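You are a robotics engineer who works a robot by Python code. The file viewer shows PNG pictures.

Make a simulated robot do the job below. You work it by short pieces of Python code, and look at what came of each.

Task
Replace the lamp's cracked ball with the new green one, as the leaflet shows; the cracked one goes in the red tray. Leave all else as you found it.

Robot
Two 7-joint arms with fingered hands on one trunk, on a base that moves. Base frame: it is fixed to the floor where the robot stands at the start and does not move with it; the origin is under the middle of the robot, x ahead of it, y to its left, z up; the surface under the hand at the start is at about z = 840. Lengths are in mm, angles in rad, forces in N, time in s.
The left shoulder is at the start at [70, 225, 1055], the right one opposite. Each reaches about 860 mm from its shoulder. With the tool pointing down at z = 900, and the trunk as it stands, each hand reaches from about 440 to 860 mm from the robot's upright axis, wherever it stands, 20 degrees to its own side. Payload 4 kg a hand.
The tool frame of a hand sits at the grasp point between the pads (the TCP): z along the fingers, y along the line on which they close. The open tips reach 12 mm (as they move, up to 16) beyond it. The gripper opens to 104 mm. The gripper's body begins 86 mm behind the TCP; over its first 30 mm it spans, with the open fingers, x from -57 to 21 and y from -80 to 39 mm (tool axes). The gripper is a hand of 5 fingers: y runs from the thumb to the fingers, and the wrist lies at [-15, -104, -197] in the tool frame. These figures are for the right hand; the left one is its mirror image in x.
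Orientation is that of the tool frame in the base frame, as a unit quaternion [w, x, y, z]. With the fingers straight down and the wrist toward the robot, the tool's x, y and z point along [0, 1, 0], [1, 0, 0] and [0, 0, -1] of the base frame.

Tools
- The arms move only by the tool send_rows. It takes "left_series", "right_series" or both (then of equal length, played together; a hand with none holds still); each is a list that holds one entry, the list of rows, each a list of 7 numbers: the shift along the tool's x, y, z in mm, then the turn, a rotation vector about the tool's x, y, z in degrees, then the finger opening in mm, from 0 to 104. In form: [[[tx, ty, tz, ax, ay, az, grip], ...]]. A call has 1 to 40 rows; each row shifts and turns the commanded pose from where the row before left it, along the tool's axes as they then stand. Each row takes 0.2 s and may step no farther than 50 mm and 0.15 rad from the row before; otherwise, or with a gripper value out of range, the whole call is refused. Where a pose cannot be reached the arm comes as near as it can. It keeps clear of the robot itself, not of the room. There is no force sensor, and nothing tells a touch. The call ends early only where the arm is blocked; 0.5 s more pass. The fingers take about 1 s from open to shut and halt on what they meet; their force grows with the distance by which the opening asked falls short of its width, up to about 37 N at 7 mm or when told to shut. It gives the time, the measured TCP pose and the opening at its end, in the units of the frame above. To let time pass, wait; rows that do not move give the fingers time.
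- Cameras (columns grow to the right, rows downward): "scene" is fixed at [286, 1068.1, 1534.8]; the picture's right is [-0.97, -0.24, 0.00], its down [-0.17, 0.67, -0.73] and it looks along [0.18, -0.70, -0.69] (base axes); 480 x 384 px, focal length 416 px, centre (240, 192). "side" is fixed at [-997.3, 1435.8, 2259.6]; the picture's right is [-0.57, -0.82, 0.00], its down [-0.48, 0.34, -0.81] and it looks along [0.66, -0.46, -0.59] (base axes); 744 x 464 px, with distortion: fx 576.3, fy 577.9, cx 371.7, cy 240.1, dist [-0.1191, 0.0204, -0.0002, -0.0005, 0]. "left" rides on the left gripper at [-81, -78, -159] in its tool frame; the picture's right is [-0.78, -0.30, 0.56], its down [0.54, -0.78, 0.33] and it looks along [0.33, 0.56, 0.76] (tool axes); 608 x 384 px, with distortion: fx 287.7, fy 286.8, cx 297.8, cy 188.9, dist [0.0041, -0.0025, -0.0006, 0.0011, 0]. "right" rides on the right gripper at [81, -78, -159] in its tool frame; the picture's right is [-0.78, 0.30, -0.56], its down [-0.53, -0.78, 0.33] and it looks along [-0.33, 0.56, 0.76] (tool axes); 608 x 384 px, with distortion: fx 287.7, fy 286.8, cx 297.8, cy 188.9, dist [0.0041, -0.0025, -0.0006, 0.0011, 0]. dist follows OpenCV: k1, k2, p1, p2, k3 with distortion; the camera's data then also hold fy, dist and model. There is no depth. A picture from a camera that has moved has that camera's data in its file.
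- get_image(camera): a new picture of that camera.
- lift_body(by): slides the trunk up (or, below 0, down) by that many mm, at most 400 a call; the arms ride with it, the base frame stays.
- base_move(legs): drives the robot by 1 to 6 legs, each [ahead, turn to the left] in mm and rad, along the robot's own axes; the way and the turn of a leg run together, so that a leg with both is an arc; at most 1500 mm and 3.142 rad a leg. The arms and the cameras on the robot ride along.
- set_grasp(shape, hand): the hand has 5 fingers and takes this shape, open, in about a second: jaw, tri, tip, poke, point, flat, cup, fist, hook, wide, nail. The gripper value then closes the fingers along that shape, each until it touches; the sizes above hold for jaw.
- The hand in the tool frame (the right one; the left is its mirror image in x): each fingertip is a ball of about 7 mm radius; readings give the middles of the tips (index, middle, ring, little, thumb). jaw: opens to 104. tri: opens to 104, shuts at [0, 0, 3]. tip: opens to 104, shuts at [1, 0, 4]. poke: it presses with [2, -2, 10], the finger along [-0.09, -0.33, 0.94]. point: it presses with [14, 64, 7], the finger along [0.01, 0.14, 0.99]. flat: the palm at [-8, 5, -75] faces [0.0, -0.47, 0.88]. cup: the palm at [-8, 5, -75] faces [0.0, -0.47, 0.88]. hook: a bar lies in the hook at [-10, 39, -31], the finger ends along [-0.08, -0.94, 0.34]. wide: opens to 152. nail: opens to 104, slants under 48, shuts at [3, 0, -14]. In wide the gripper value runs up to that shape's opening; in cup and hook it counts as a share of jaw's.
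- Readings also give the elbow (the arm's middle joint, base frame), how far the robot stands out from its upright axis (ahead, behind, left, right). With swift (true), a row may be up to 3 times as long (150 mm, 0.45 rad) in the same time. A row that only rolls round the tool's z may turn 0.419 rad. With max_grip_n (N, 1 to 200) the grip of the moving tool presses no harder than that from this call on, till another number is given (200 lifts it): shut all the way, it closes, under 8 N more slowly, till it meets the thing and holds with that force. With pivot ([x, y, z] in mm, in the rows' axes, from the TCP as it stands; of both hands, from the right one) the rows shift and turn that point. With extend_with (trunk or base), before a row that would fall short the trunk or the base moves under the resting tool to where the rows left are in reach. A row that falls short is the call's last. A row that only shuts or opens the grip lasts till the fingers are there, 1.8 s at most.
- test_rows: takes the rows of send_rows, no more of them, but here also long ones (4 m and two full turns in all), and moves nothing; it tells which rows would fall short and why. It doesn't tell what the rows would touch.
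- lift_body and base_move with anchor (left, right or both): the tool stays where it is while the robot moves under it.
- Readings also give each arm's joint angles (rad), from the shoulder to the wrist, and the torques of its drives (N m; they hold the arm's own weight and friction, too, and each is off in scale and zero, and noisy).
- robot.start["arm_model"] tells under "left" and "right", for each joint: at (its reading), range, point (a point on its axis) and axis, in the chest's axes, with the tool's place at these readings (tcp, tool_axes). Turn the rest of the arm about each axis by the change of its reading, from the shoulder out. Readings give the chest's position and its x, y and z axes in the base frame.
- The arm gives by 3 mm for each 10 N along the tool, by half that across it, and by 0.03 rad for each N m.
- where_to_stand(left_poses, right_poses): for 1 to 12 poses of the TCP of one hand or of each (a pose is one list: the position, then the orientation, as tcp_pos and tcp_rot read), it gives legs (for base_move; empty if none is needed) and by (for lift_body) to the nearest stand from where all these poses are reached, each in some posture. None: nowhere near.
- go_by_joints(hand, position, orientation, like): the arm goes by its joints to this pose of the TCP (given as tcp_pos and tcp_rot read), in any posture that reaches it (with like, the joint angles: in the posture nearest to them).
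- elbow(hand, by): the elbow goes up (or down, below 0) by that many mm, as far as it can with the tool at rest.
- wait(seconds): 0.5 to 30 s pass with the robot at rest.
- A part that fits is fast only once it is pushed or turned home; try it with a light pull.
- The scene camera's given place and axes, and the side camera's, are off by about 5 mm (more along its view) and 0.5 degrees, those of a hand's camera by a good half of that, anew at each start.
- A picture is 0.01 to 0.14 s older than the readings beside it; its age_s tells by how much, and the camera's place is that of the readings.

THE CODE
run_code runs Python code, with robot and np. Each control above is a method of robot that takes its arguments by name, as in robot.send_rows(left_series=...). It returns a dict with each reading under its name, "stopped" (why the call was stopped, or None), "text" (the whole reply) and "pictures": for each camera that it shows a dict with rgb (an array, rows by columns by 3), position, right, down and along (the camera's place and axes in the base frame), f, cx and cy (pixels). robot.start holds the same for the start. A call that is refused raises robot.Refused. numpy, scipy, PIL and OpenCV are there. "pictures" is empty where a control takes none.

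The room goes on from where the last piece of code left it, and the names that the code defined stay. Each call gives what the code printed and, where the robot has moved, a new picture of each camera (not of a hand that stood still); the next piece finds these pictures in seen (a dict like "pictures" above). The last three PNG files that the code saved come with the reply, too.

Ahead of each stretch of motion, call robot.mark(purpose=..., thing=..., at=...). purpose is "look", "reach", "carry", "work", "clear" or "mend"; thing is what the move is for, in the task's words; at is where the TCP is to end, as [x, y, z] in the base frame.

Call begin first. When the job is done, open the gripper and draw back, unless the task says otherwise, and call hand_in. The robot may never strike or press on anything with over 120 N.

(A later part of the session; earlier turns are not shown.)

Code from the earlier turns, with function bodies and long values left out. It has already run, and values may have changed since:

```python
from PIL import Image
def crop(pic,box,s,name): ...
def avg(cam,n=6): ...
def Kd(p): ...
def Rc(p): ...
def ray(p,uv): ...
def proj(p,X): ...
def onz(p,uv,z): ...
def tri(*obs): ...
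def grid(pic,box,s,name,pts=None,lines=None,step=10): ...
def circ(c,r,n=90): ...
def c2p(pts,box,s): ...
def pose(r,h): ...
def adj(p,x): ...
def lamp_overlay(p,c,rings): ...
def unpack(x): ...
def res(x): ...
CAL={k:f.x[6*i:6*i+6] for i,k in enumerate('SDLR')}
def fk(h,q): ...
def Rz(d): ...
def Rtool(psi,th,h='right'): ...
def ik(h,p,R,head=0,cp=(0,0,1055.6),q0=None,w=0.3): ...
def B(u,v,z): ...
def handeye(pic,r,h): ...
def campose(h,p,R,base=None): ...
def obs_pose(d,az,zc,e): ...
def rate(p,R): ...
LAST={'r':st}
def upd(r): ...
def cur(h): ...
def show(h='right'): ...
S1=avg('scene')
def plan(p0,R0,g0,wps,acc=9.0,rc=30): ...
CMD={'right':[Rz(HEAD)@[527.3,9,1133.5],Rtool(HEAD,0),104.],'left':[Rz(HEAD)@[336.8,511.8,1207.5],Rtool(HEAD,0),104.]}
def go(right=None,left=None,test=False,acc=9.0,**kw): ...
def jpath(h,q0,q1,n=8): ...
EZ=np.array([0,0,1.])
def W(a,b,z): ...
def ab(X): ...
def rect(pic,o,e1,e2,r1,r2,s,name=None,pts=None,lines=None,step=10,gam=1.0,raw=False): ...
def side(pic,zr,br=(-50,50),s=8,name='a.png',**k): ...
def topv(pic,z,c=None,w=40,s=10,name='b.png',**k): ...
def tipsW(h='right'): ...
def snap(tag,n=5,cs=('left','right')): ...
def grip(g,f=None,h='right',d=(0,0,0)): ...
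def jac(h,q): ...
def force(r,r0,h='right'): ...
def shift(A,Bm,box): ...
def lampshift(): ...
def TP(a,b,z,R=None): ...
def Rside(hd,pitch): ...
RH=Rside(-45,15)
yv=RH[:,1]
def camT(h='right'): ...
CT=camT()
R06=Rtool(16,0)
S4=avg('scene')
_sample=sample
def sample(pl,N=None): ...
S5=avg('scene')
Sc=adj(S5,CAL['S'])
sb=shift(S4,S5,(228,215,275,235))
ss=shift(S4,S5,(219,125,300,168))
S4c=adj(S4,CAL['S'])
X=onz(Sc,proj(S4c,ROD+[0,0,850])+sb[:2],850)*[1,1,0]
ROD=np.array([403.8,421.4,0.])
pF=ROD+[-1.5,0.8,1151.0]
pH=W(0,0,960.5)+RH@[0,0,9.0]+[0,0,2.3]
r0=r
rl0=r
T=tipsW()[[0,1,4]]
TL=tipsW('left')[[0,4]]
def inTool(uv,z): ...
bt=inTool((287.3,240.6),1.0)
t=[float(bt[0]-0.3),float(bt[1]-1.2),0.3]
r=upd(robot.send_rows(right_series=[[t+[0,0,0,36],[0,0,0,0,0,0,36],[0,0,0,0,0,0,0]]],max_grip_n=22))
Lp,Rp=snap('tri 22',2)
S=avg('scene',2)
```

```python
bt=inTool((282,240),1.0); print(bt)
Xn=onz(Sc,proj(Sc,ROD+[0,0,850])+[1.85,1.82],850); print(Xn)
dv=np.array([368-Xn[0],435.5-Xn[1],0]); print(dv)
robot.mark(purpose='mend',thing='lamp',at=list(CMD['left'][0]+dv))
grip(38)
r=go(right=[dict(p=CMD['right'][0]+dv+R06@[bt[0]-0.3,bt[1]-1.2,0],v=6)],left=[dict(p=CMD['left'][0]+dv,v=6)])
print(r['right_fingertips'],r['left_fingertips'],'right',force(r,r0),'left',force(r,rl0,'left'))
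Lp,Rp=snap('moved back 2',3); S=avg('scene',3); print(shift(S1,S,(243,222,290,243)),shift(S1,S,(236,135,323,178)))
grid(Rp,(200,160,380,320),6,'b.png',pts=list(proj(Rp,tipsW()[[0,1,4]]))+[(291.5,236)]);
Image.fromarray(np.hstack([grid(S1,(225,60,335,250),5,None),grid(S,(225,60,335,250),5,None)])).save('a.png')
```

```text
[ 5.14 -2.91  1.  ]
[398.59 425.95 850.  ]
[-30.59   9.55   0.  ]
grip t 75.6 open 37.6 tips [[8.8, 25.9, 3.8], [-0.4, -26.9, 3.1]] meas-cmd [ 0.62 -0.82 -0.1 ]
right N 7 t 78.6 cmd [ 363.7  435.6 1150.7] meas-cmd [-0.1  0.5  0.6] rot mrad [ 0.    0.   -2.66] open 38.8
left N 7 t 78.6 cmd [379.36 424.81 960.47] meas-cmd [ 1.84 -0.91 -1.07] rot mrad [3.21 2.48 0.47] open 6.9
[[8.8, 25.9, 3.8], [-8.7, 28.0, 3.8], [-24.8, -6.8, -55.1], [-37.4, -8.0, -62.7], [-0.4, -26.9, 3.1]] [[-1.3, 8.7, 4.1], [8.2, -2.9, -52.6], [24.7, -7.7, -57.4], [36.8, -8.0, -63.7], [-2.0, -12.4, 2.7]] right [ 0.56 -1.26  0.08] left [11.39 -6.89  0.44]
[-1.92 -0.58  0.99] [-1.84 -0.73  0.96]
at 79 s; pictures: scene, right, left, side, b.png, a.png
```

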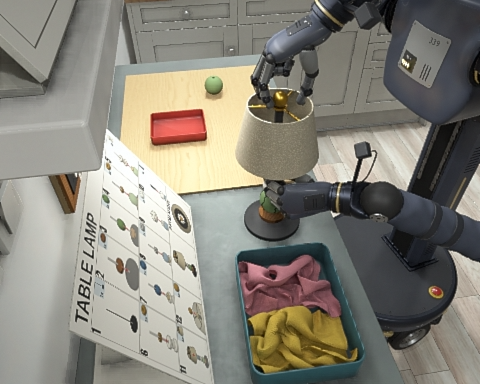

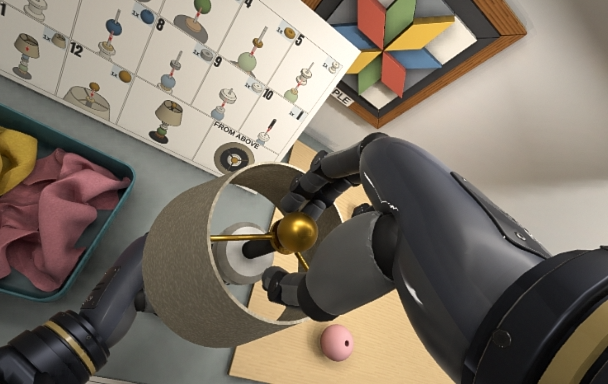

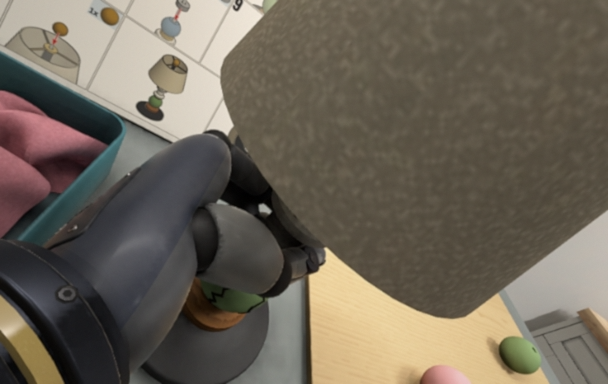

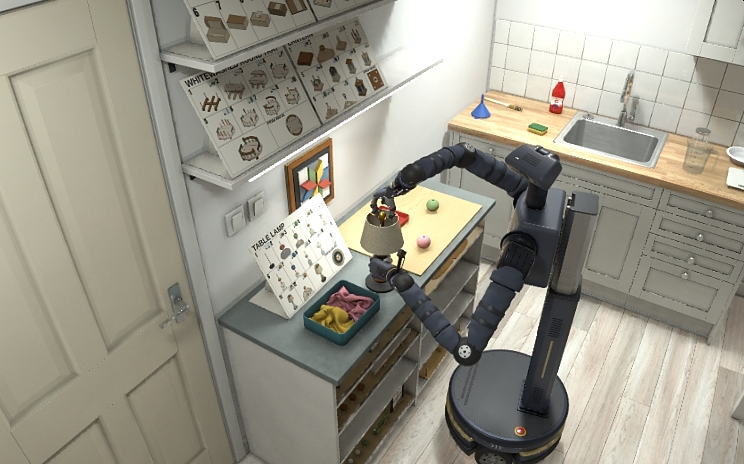

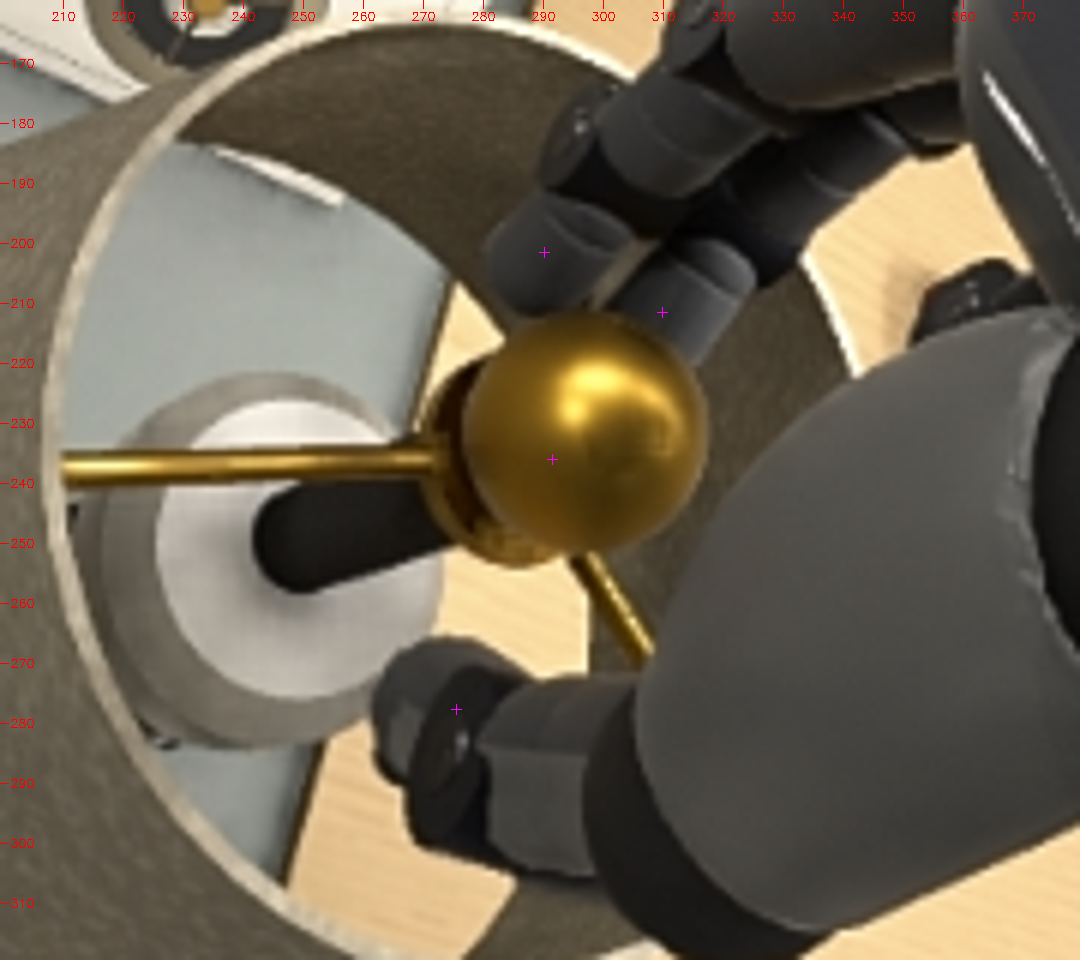

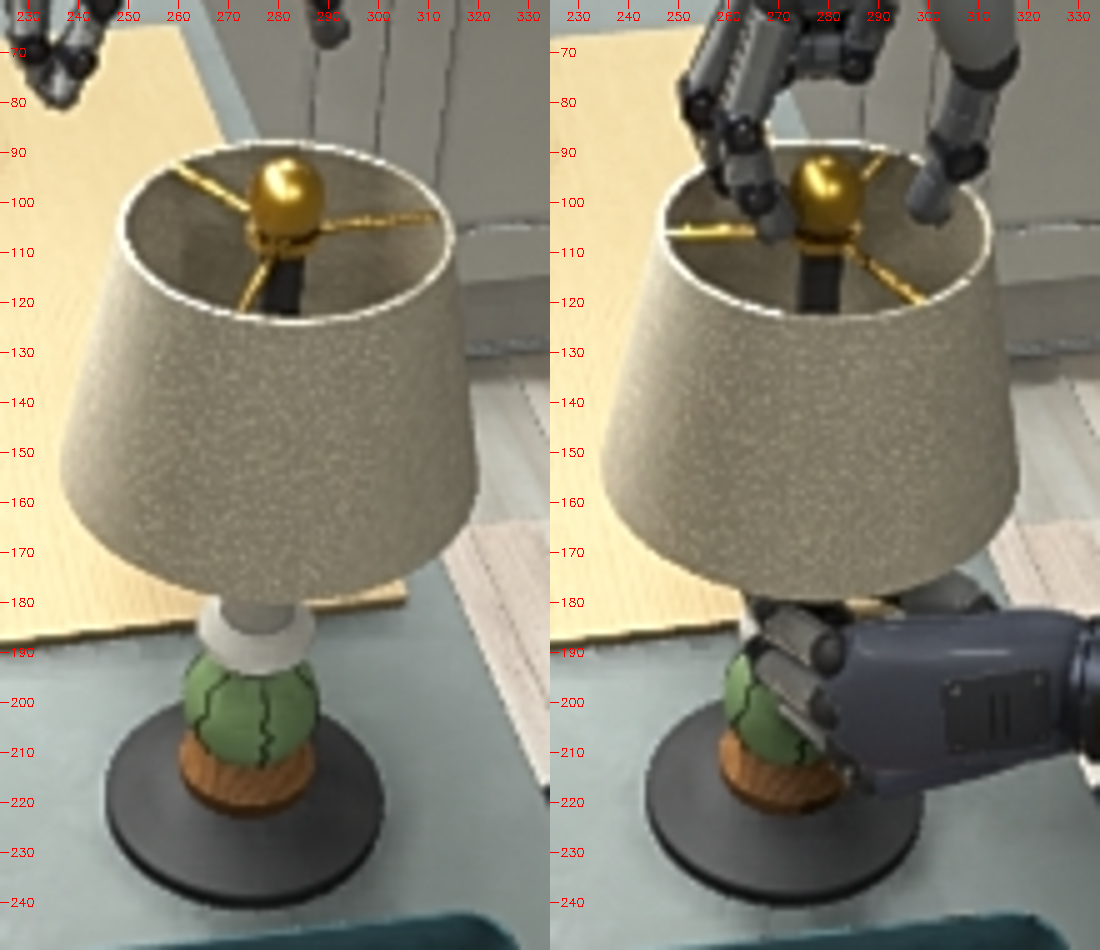

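```python
robot.mark(purpose='work',thing='lamp (hold it down)',at=list(CMD['left'][0]+[4,-1.5,-7]))
bt=inTool((297.2,231.6),1.5); print(bt)
r=go(left=[dict(p=CMD['left'][0]+[4.2,-1.5,-7],v=4)],right=[dict(p=CMD['right'][0]+R06@[bt[0]-0.3,bt[1]-1.5,0.8],v=4)])
print(r['left_fingertips'],'left',force(r,rl0,'left'))
r0=r
Lp,Rp=snap('pressed',3); S=avg('scene',3); print(shift(S1,S,(243,222,290,243)),shift(S1,S,(236,135,323,178)))
grid(Rp,(200,160,380,320),6,'b.png',pts=list(proj(Rp,tipsW()[[0,1,4]]))+[(291.5,236)]);
```

```text
[-3.67  8.59  1.5 ]
right N 3 t 80.5 cmd [ 371.61  433.73 1149.9 ] meas-cmd [-1.31 -0.73 -0.1 ] rot mrad [ 0.    0.   -2.66] open 39.0
left N 3 t 80.5 cmd [383.56 423.31 953.47] meas-cmd [-2.46 -0.01  4.43] rot mrad [13.96 -5.01  0.09] open 6.3
[[-2.8, 3.6, 1.5], [8.6, -0.3, -59.1], [24.7, -4.5, -66.0], [38.3, -4.7, -71.7], [-4.1, -9.9, 1.9]] left [ 7.17 -4.19 -6.45]
[ 0.6  -0.25  0.99] [ 0.8  -0.36  0.98]
at 83 s; pictures: scene, right, side, b.png
```

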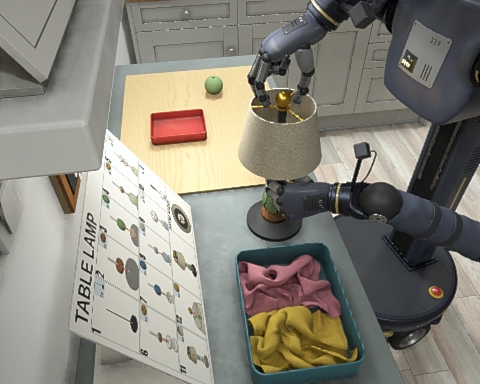

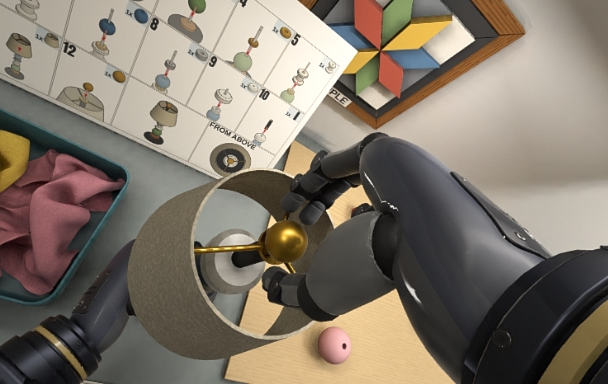

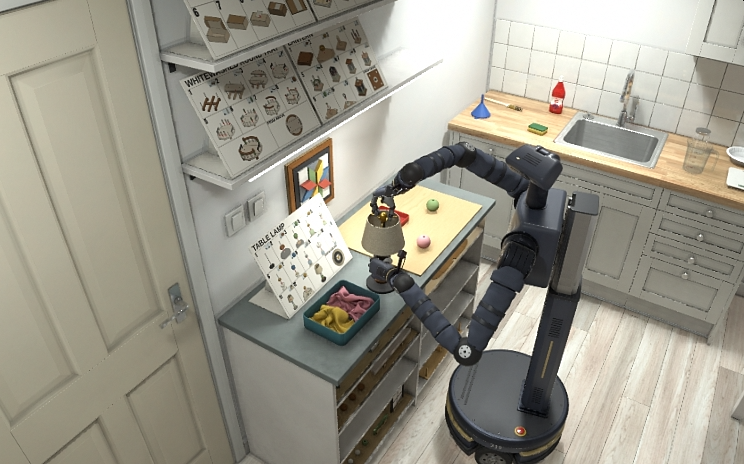

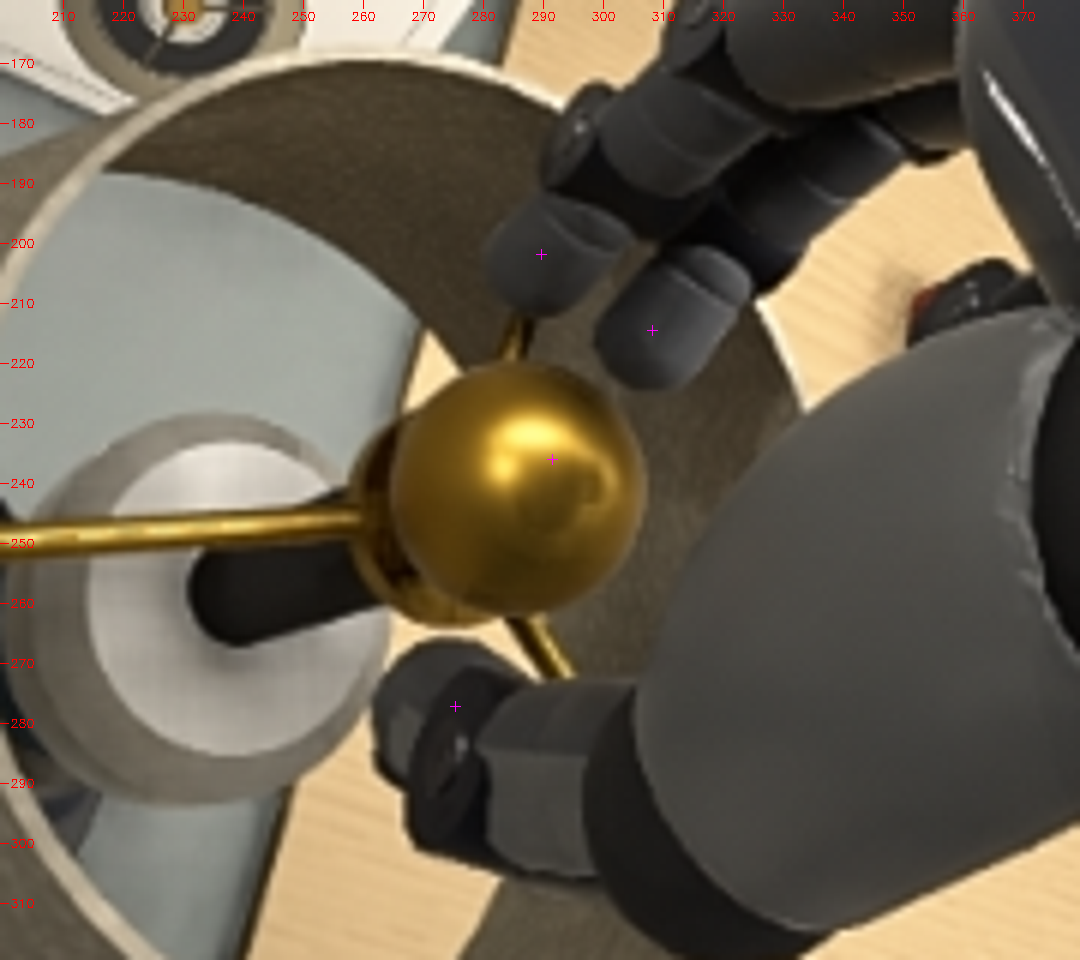

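```python
bt=inTool((286,241),1.0); print(bt)
t=[float(bt[0]-0.0),float(bt[1]-1.2),0.3]
robot.mark(purpose='reach',thing='lamp finial',at=list(CMD['right'][0]+R06@t))
r=upd(robot.send_rows(right_series=[[t+[0,0,0,38],[0,0,0,0,0,0,0]]])); CMD['right'][0]+=R06@t; CMD['right'][2]=0.
print(r['time'],r['right_opening'],r['right_fingertips'],force(r,r0),pose(r,'right')[0]-CMD['right'][0]); print(r['left_opening'],r['left_fingertips'],force(r,rl0,'left'))
Lp,Rp=snap('tri 22b',2); S=avg('scene',2); print(shift(S1,S,(243,222,290,243)),shift(S1,S,(236,135,323,178)))
grid(Rp,(200,160,380,320),6,'b.png',pts=proj(Rp,tipsW()[[0,1,4]]));
```

```text
[ 2.16 -2.06  1.  ]
84.1 12.5 [[10.2, 14.5, 5.3], [-8.8, 15.3, 6.1], [-24.8, -6.8, -55.1], [-37.4, -8.0, -62.7], [0.9, -21.9, 3.8]] [-0.24 -1.91 -2.67] [ 0.82 -0.51  0.2 ]
6.6 [[-2.6, 1.0, 1.2], [7.8, -0.9, -60.1], [24.7, -4.5, -66.0], [39.4, -4.2, -71.4], [-3.1, -14.2, 3.4]] [ 5.43 -5.39 -5.2 ]
[ 0.92 -0.25  1.  ] [ 1.24 -0.42  0.98]
at 84 s; pictures: scene, right, side, b.png
```

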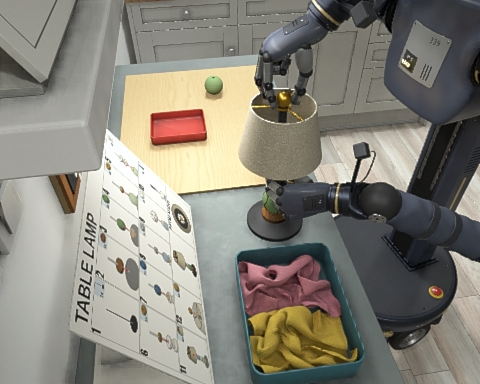

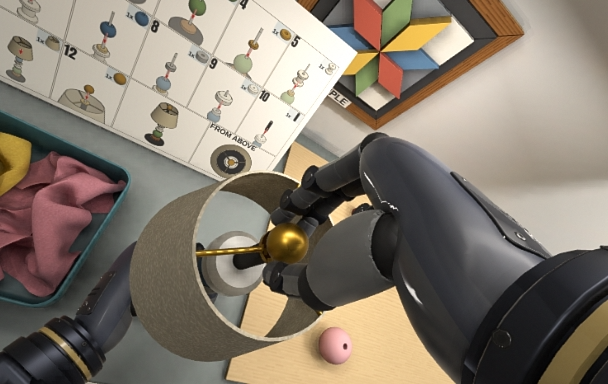

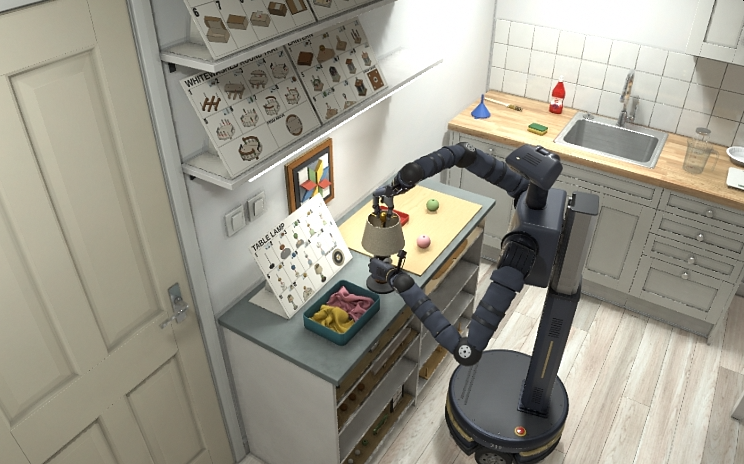

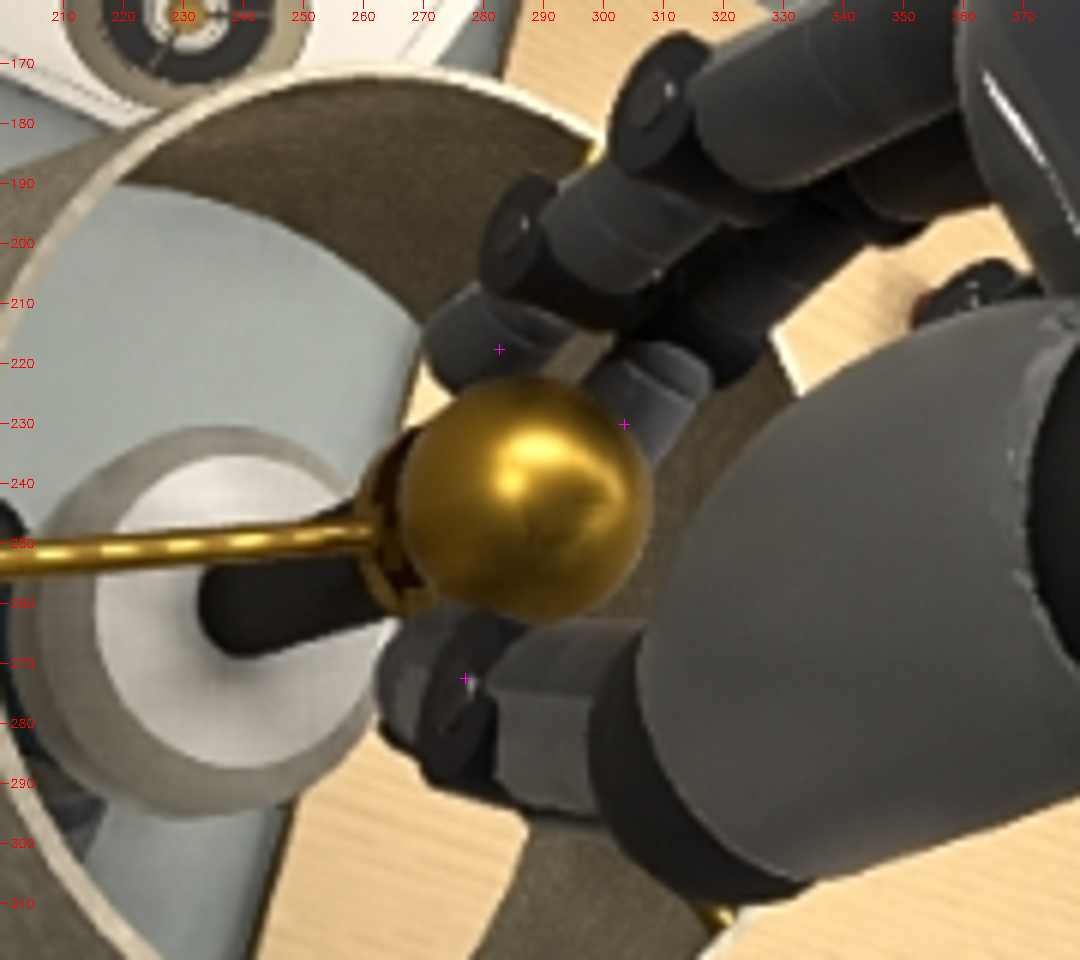

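```python
robot.mark(purpose='work',thing='lamp finial',at=list(CMD['right'][0]+[0,0,12]))
r=go(right=[dict(p=CMD['right'][0]+[0,0,12],v=4)],left=[dict(p=CMD['left'][0]+[0,0,-5],v=4)])
print(r['right_fingertips'],force(r,r0)); print(r['left_fingertips'],force(r,rl0,'left'))
Lp,Rp=snap('tri pull',1); S=avg('scene',2); print(shift(S1,S,(243,222,290,243)),shift(S1,S,(236,135,323,178)))
grid(Rp,(200,160,380,320),6,'b.png',pts=proj(Rp,tipsW()[[0,1,4]]));
Image.fromarray(np.hstack([grid(S1,(245,60,325,130),8,None),grid(S,(245,60,325,130),8,None)])).save('a.png')
```

```text
right N 4 t 85.7 cmd [ 367.88  434.91 1161.6 ] meas-cmd [ 1.02 -1.21  3.  ] rot mrad [ 4.79 -3.61 -2.66] open 0.0
left N 4 t 85.7 cmd [383.56 423.31 948.47] meas-cmd [-0.86 -0.61  7.63] rot mrad [29.14 -6.94  4.31] open 5.5
[[11.8, 11.8, 6.0], [-7.7, 12.2, 8.3], [-24.8, -6.8, -55.1], [-37.4, -8.0, -62.7], [-3.3, -21.3, 5.5]] [  3.21   3.2  -13.59]
[[-2.3, -0.5, 1.9], [7.5, 0.1, -60.1], [24.7, -4.5, -66.0], [38.1, -4.4, -71.3], [-5.2, -14.8, 2.4]] [  7.3   -8.85 -10.24]
[ 2.29 -0.83  0.99] [ 2.71 -0.85  0.97]
at 88 s; pictures: scene, right, side, b.png, a.png
```

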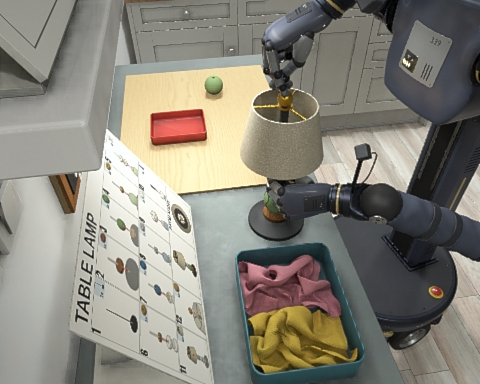

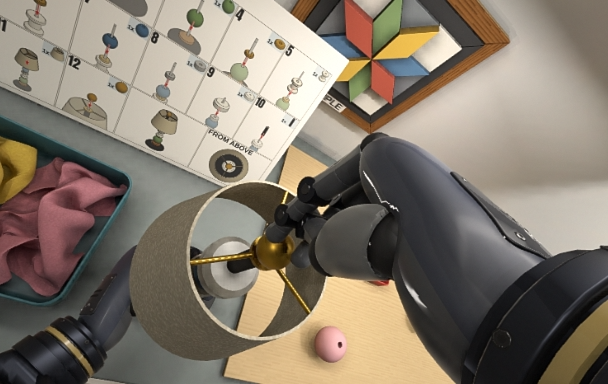

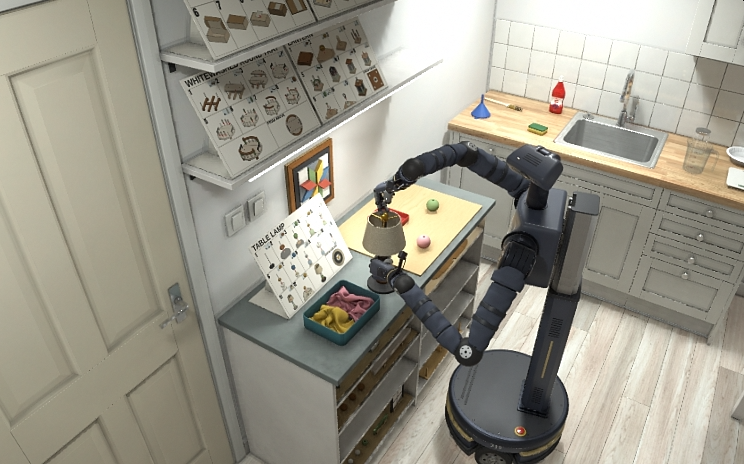

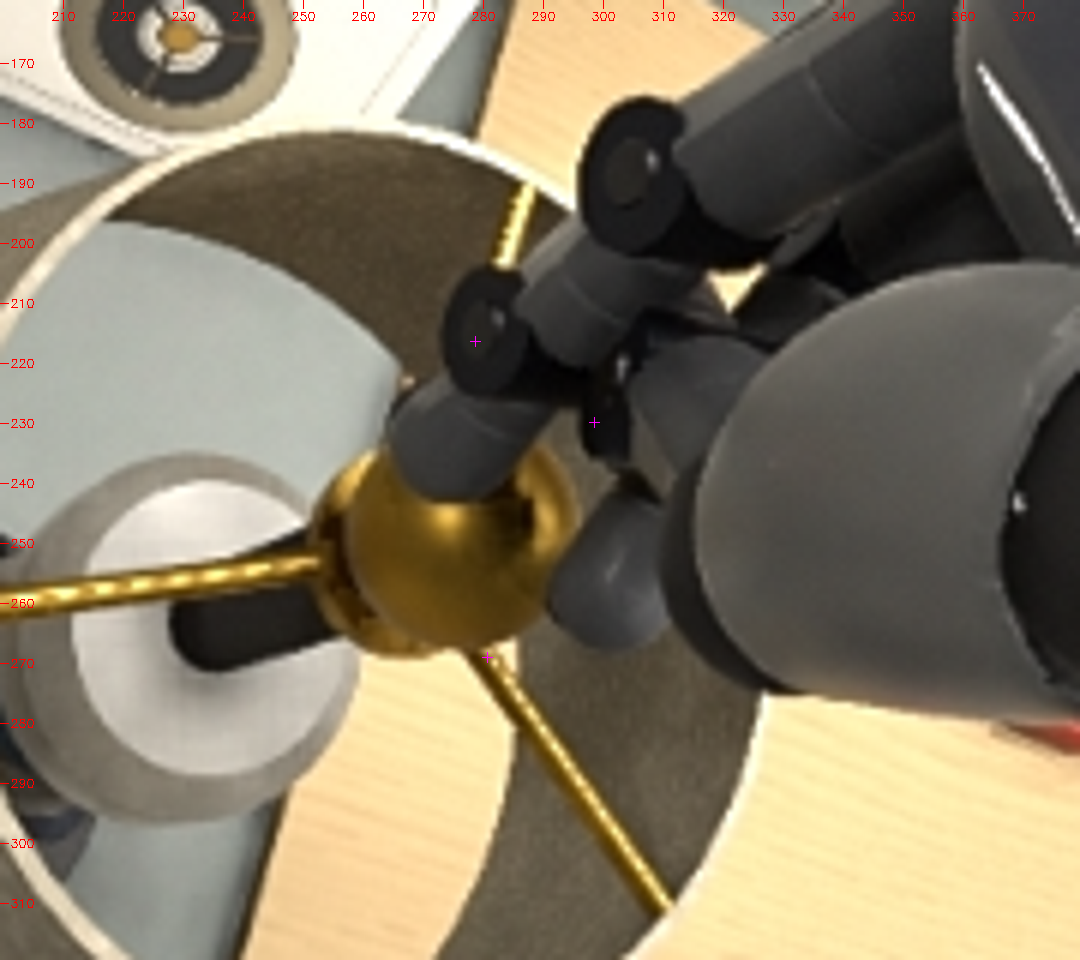

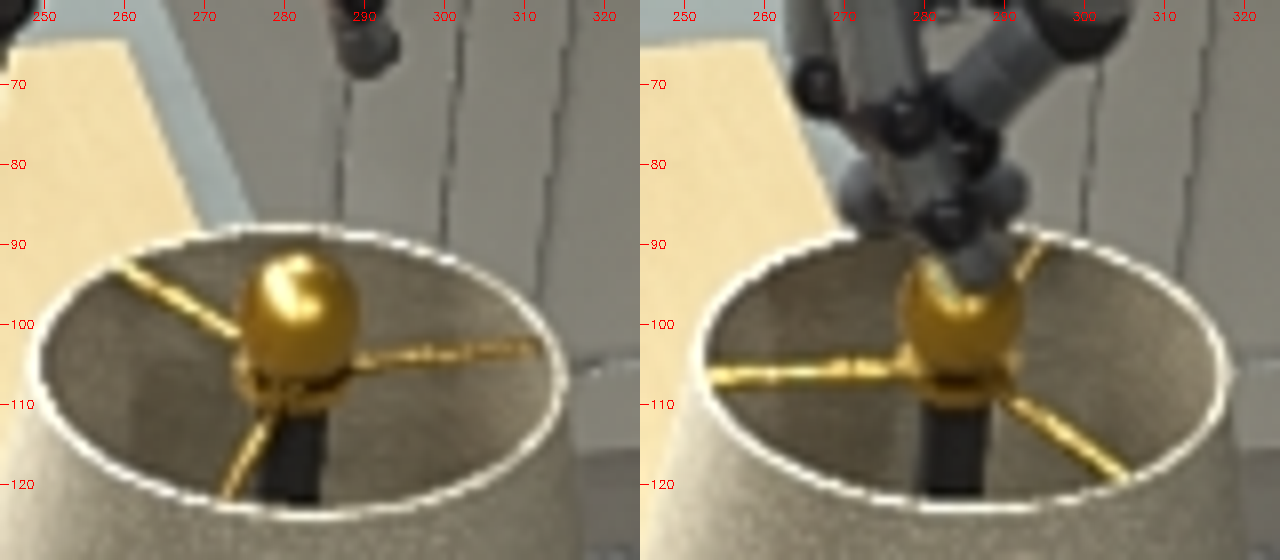

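```python
Xf=onz(Rp,(276.5,248),1147.5); print(Xf)
robot.mark(purpose='mend',thing='lamp finial',at=[Xf[0],Xf[1],1149.5])
CMD['left'][2]=3.0
r=go(right=[dict(p=CMD['right'][0]+[0,0,14],v=10)],left=[dict(p=CMD['left'][0]+[1.5,1.5,-10],v=4)],max_grip_n=38)
grip(44)
print(r['left_fingertips'],force(r,rl0,'left'))
Lp,Rp=snap('above again',2); S=avg('scene',2); print(shift(S1,S,(243,222,290,243)),shift(S1,S,(236,135,323,178)))
grid(Rp,(200,160,380,320),6,'b.png',pts=list(proj(Rp,tipsW()[[0,1,4]]))+[proj(Rp,Xf)]);
```

```text
[ 364.14  432.29 1147.5 ]
right N 3 t 89.9 cmd [ 367.88  434.91 1175.6 ] meas-cmd [-3.78 -2.81  1.4 ] rot mrad [ 4.    1.99 -2.66] open 0.0
left N 3 t 89.9 cmd [385.06 424.81 938.47] meas-cmd [-1.26 -1.71 16.23] rot mrad [ 16.92 -21.82   4.62] open 8.2
grip t 92.8 open 40.8 tips [[8.4, 28.5, 3.4], [0.4, -29.8, 3.7]] meas-cmd [-0.18 -0.11 -0.6 ]
[[-3.4, -2.9, -0.8], [7.7, -1.1, -61.2], [24.7, -4.5, -66.0], [38.1, -4.4, -71.3], [-5.7, -14.7, 2.9]] [ 13.03  -6.84 -26.21]
[11.31  0.36  0.99] [12.54  0.19  0.97]
at 96 s; pictures: scene, right, left, side, b.png
```

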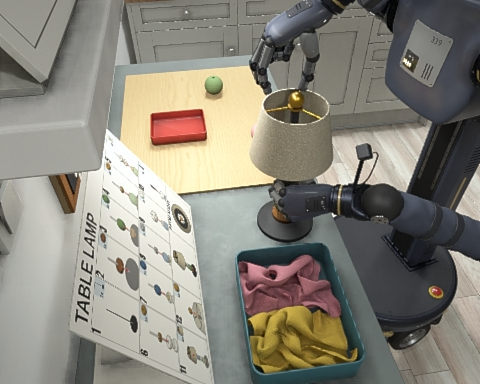

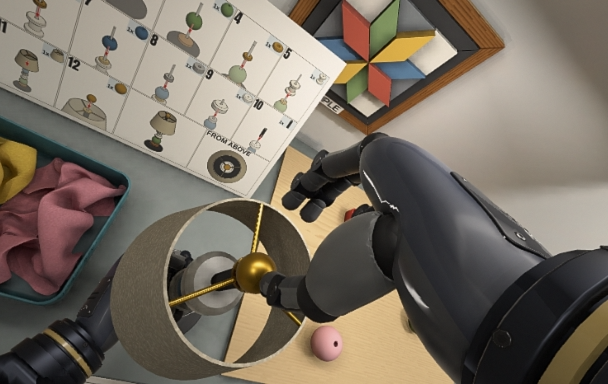

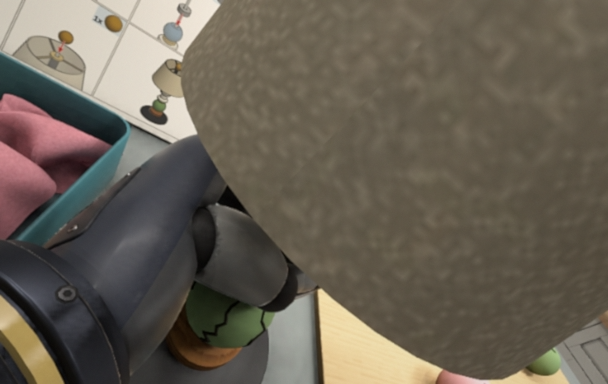

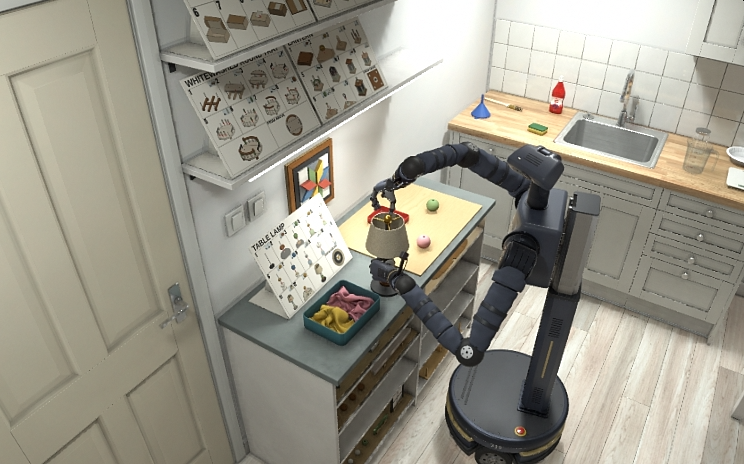

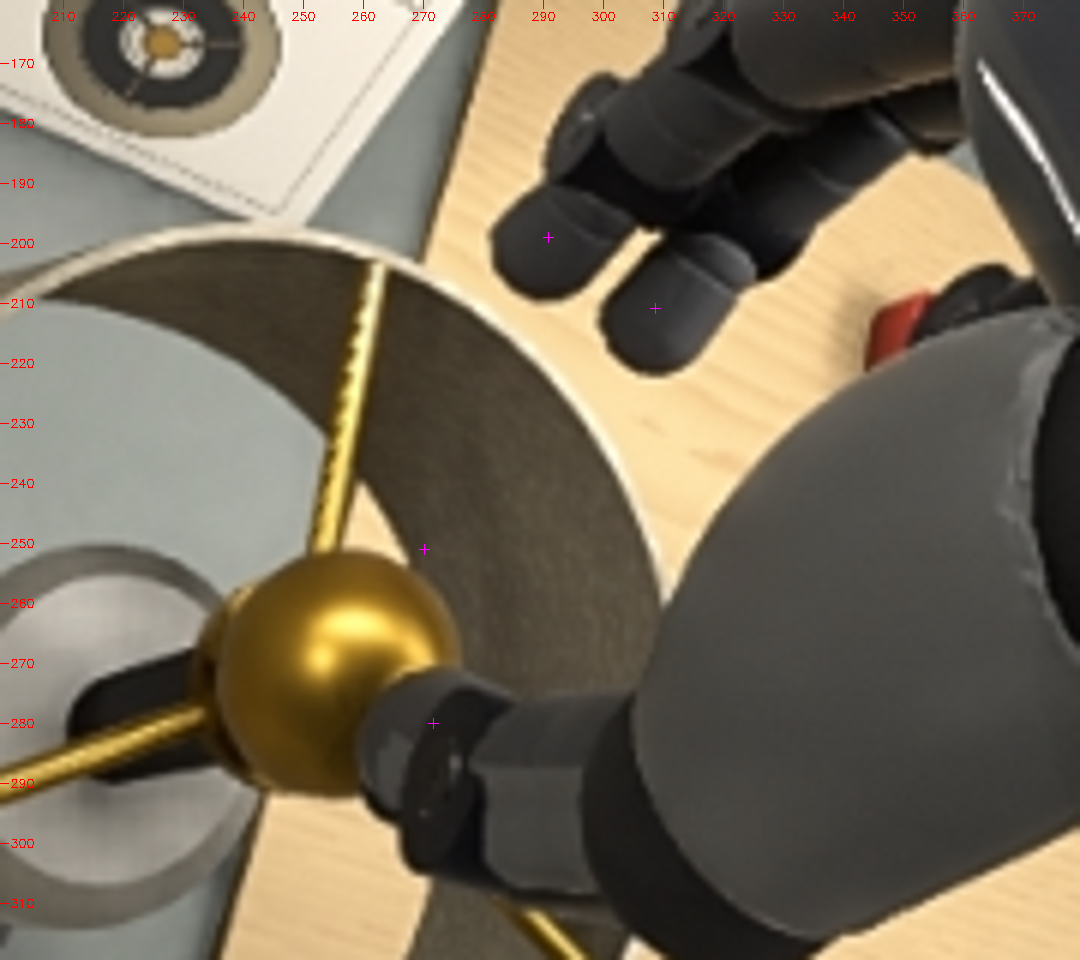

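```python
Sa=avg('scene',2); Lp,Rp=snap('rest?',2); Sb=avg('scene',2); print(shift(Sa,Sb,(255,222,300,243)),shift(S,Sb,(255,222,300,243)))
grid(Rp,(200,220,320,320),8,'b.png'); grid(Sb,(240,150,380,250),7,'a.png'); grid(adj(avg('side'),CAL['D']),(355,215,445,310),10,'c.png');
```

```text
[-0.01  0.12  1.  ] [0.32 0.83 0.99]
at 106 s; pictures: b.png, a.png, c.png
```

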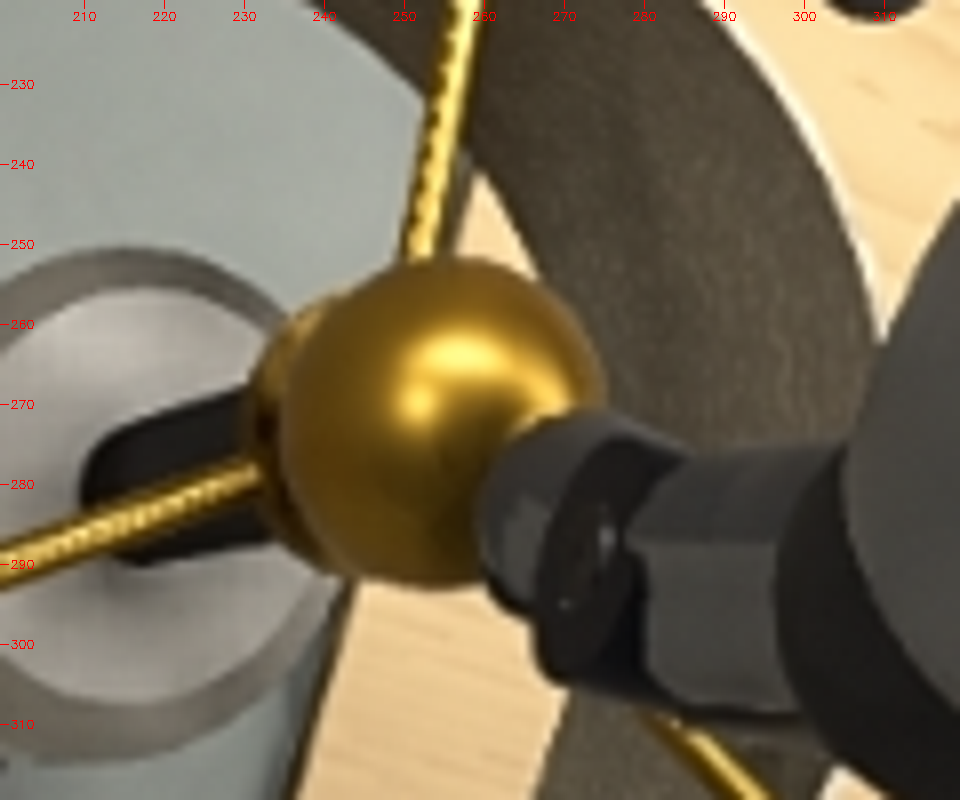

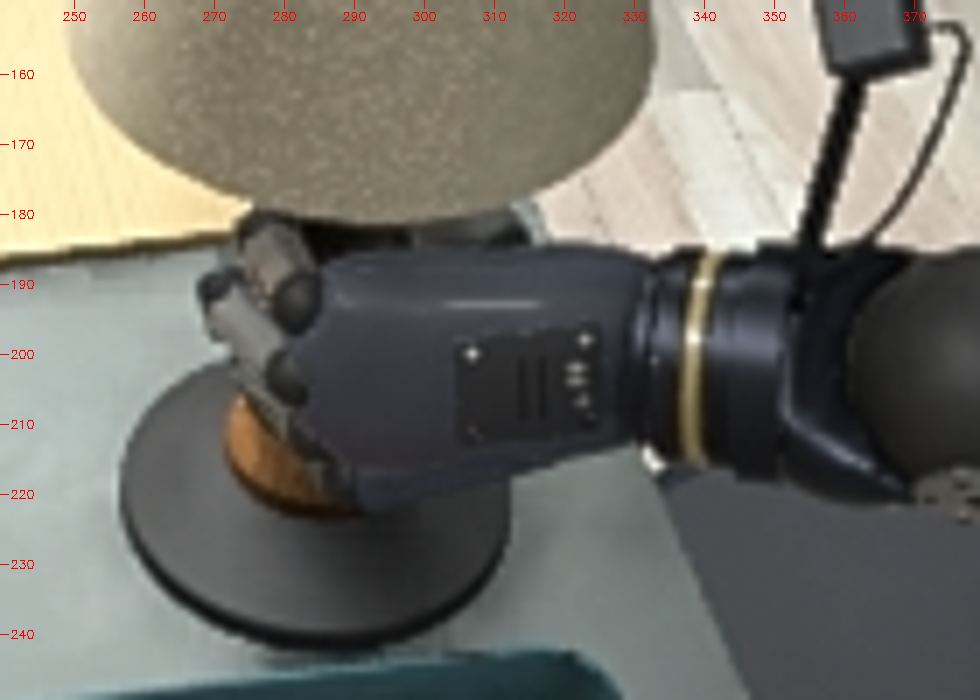

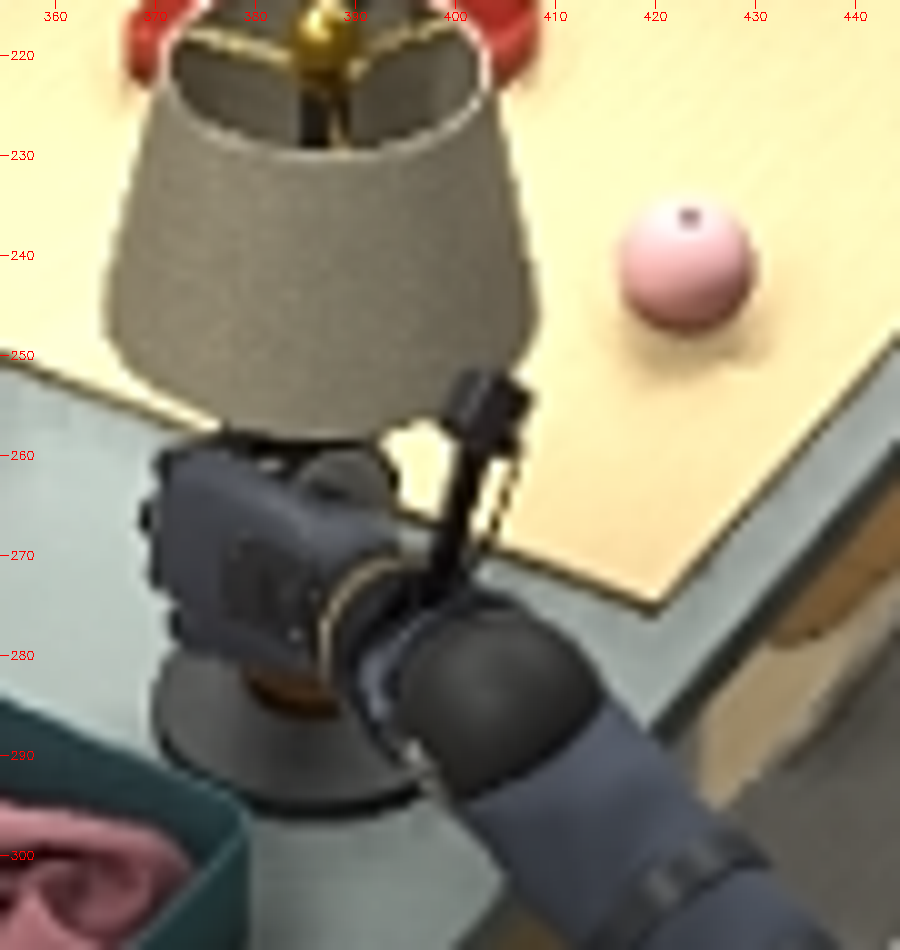

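```python
Xf=onz(Rp,(255.2,272.2),1147.5); print(Xf)
pF=np.array([Xf[0]-0.8,Xf[1]+1.0,1149.8])
robot.mark(purpose='reach',thing='lamp finial',at=list(pF))
r=go(right=[dict(p=pF+[0,0,26],v=14,rc=8),dict(p=pF,v=10)]); r0=r
Lp,Rp=snap('around again',1); print(r['right_fingertips'],force(r,rl0,'left'))
grid(Rp,(200,160,380,320),6,'b.png',pts=list(proj(Rp,tipsW()[[0,1,4]]))+[(290.5,237)]);
```

```text
[ 344.22  433.38 1147.5 ]
right N 6 t 108.8 cmd [ 343.42  434.38 1149.8 ] meas-cmd [-0.52  0.32 -0.4 ] rot mrad [ 4.4  -0.81 -2.66] open 40.5
[[8.4, 28.5, 3.4], [-9.2, 29.2, 4.5], [-24.7, -6.8, -55.6], [-37.3, -8.0, -61.4], [0.4, -29.8, 3.7]] [  1.74   2.72 -17.96]
at 110 s; pictures: scene, right, side, b.png
```

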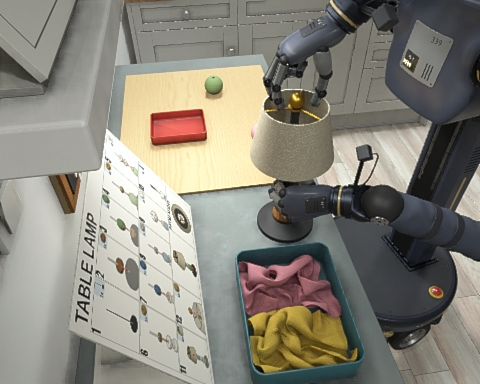

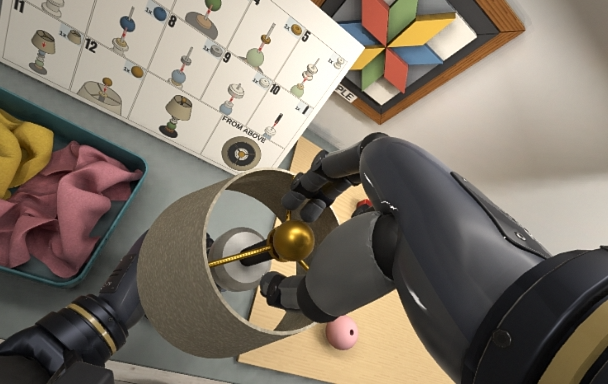

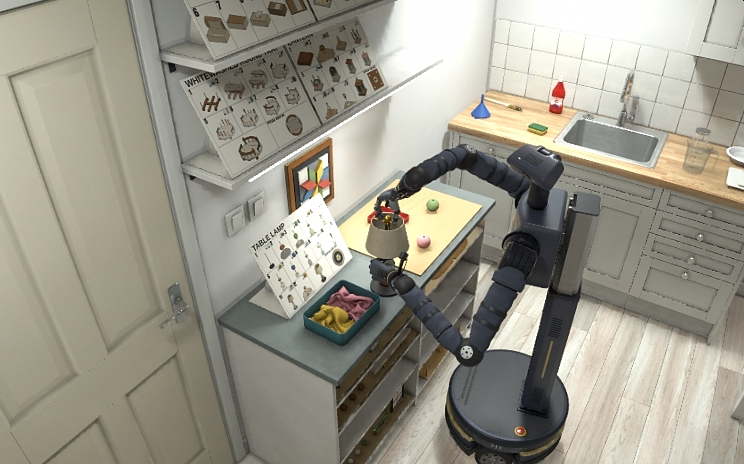

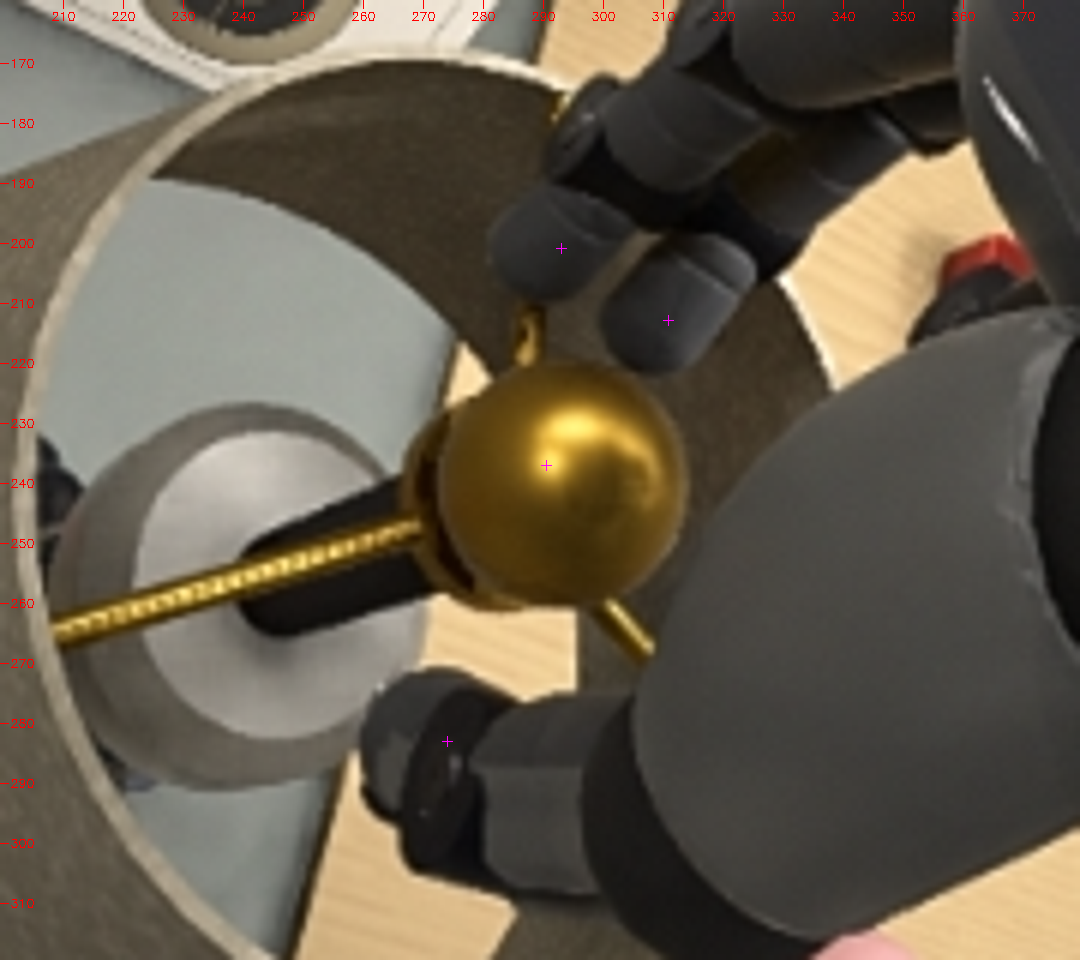

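```python
bt=inTool((293.5,240),0.5); print(bt)
t=[float(bt[0]+0.2),float(bt[1]+1.0),0.0]
robot.mark(purpose='work',thing='lamp finial',at=list(CMD['right'][0]+[0,0,20]))
r=upd(robot.send_rows(right_series=[[t+[0,0,0,44],[0,0,0,0,0,0,0]]],max_grip_n=38)); CMD['right'][0]+=R06@t; CMD['right'][2]=0.
print(r['time'],r['right_opening'],r['right_fingertips'],force(r,r0),pose(r,'right')[0]-CMD['right'][0])
T=np.array(r['right_fingertips']); pa=robot.get_image(camera='right')['pictures']['right']
ok=(T[0,1]-T[4,1]>29) and (T[1,1]-T[4,1]>29) and abs(T[0,1]-T[1,1])<6
print(ok)
if ok:
    r=go(right=[dict(p=CMD['right'][0]+[0,0,20],v=10)],left=[dict(p=CMD['left'][0]+[0,0,-5],v=4)],acc=14)
    print(r['right_fingertips'],force(r,r0)); print(r['left_fingertips'],force(r,rl0,'left'))
Lp,Rp=snap('full pull',1); S=avg('scene',2); print(shift(Sb,S,(255,222,300,243)))
Image.fromarray(np.hstack([grid(pa,(220,170,360,310),5,None),grid(Rp,(220,170,360,310),5,None)])).save('b.png')
Image.fromarray(np.hstack([grid(Sb,(255,55,335,130),8,None),grid(S,(255,55,335,130),8,None)])).save('a.png')
```

```text
[-2.59  1.16  0.5 ]
112.5 7.9 [[10.0, 11.7, 6.1], [-9.6, 12.2, 4.8], [-24.7, -6.8, -55.6], [-37.3, -8.0, -61.4], [-3.0, -18.8, 4.5]] [ 2.81  0.02 -2.59] [ 0.14 -1.38  2.5 ]
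True
right N 3 t 114.4 cmd [ 346.16  432.68 1169.8 ] meas-cmd [-1.26 -2.28 -0.1 ] rot mrad [ 7.2  -0.42  0.14] open 0.0
left N 3 t 114.4 cmd [385.06 424.81 933.47] meas-cmd [-3.86 -3.31 18.03] rot mrad [ 70.02 -30.35  12.6 ] open 25.2
[[4.3, -11.0, -3.3], [-9.4, -14.1, -6.3], [-25.5, -5.4, -64.9], [-38.0, -6.1, -70.3], [-1.1, 26.9, -14.2]] [ 0.61  0.12 -0.52]
[[-6.9, -19.3, -9.5], [6.5, -2.2, -64.6], [26.2, -4.4, -66.8], [39.7, -5.6, -71.6], [-17.3, -15.6, -0.5]] [  4.97   1.23 -27.54]
[-3.65 -1.67  0.99]
at 117 s; pictures: scene, right, left, side, b.png, a.png
```

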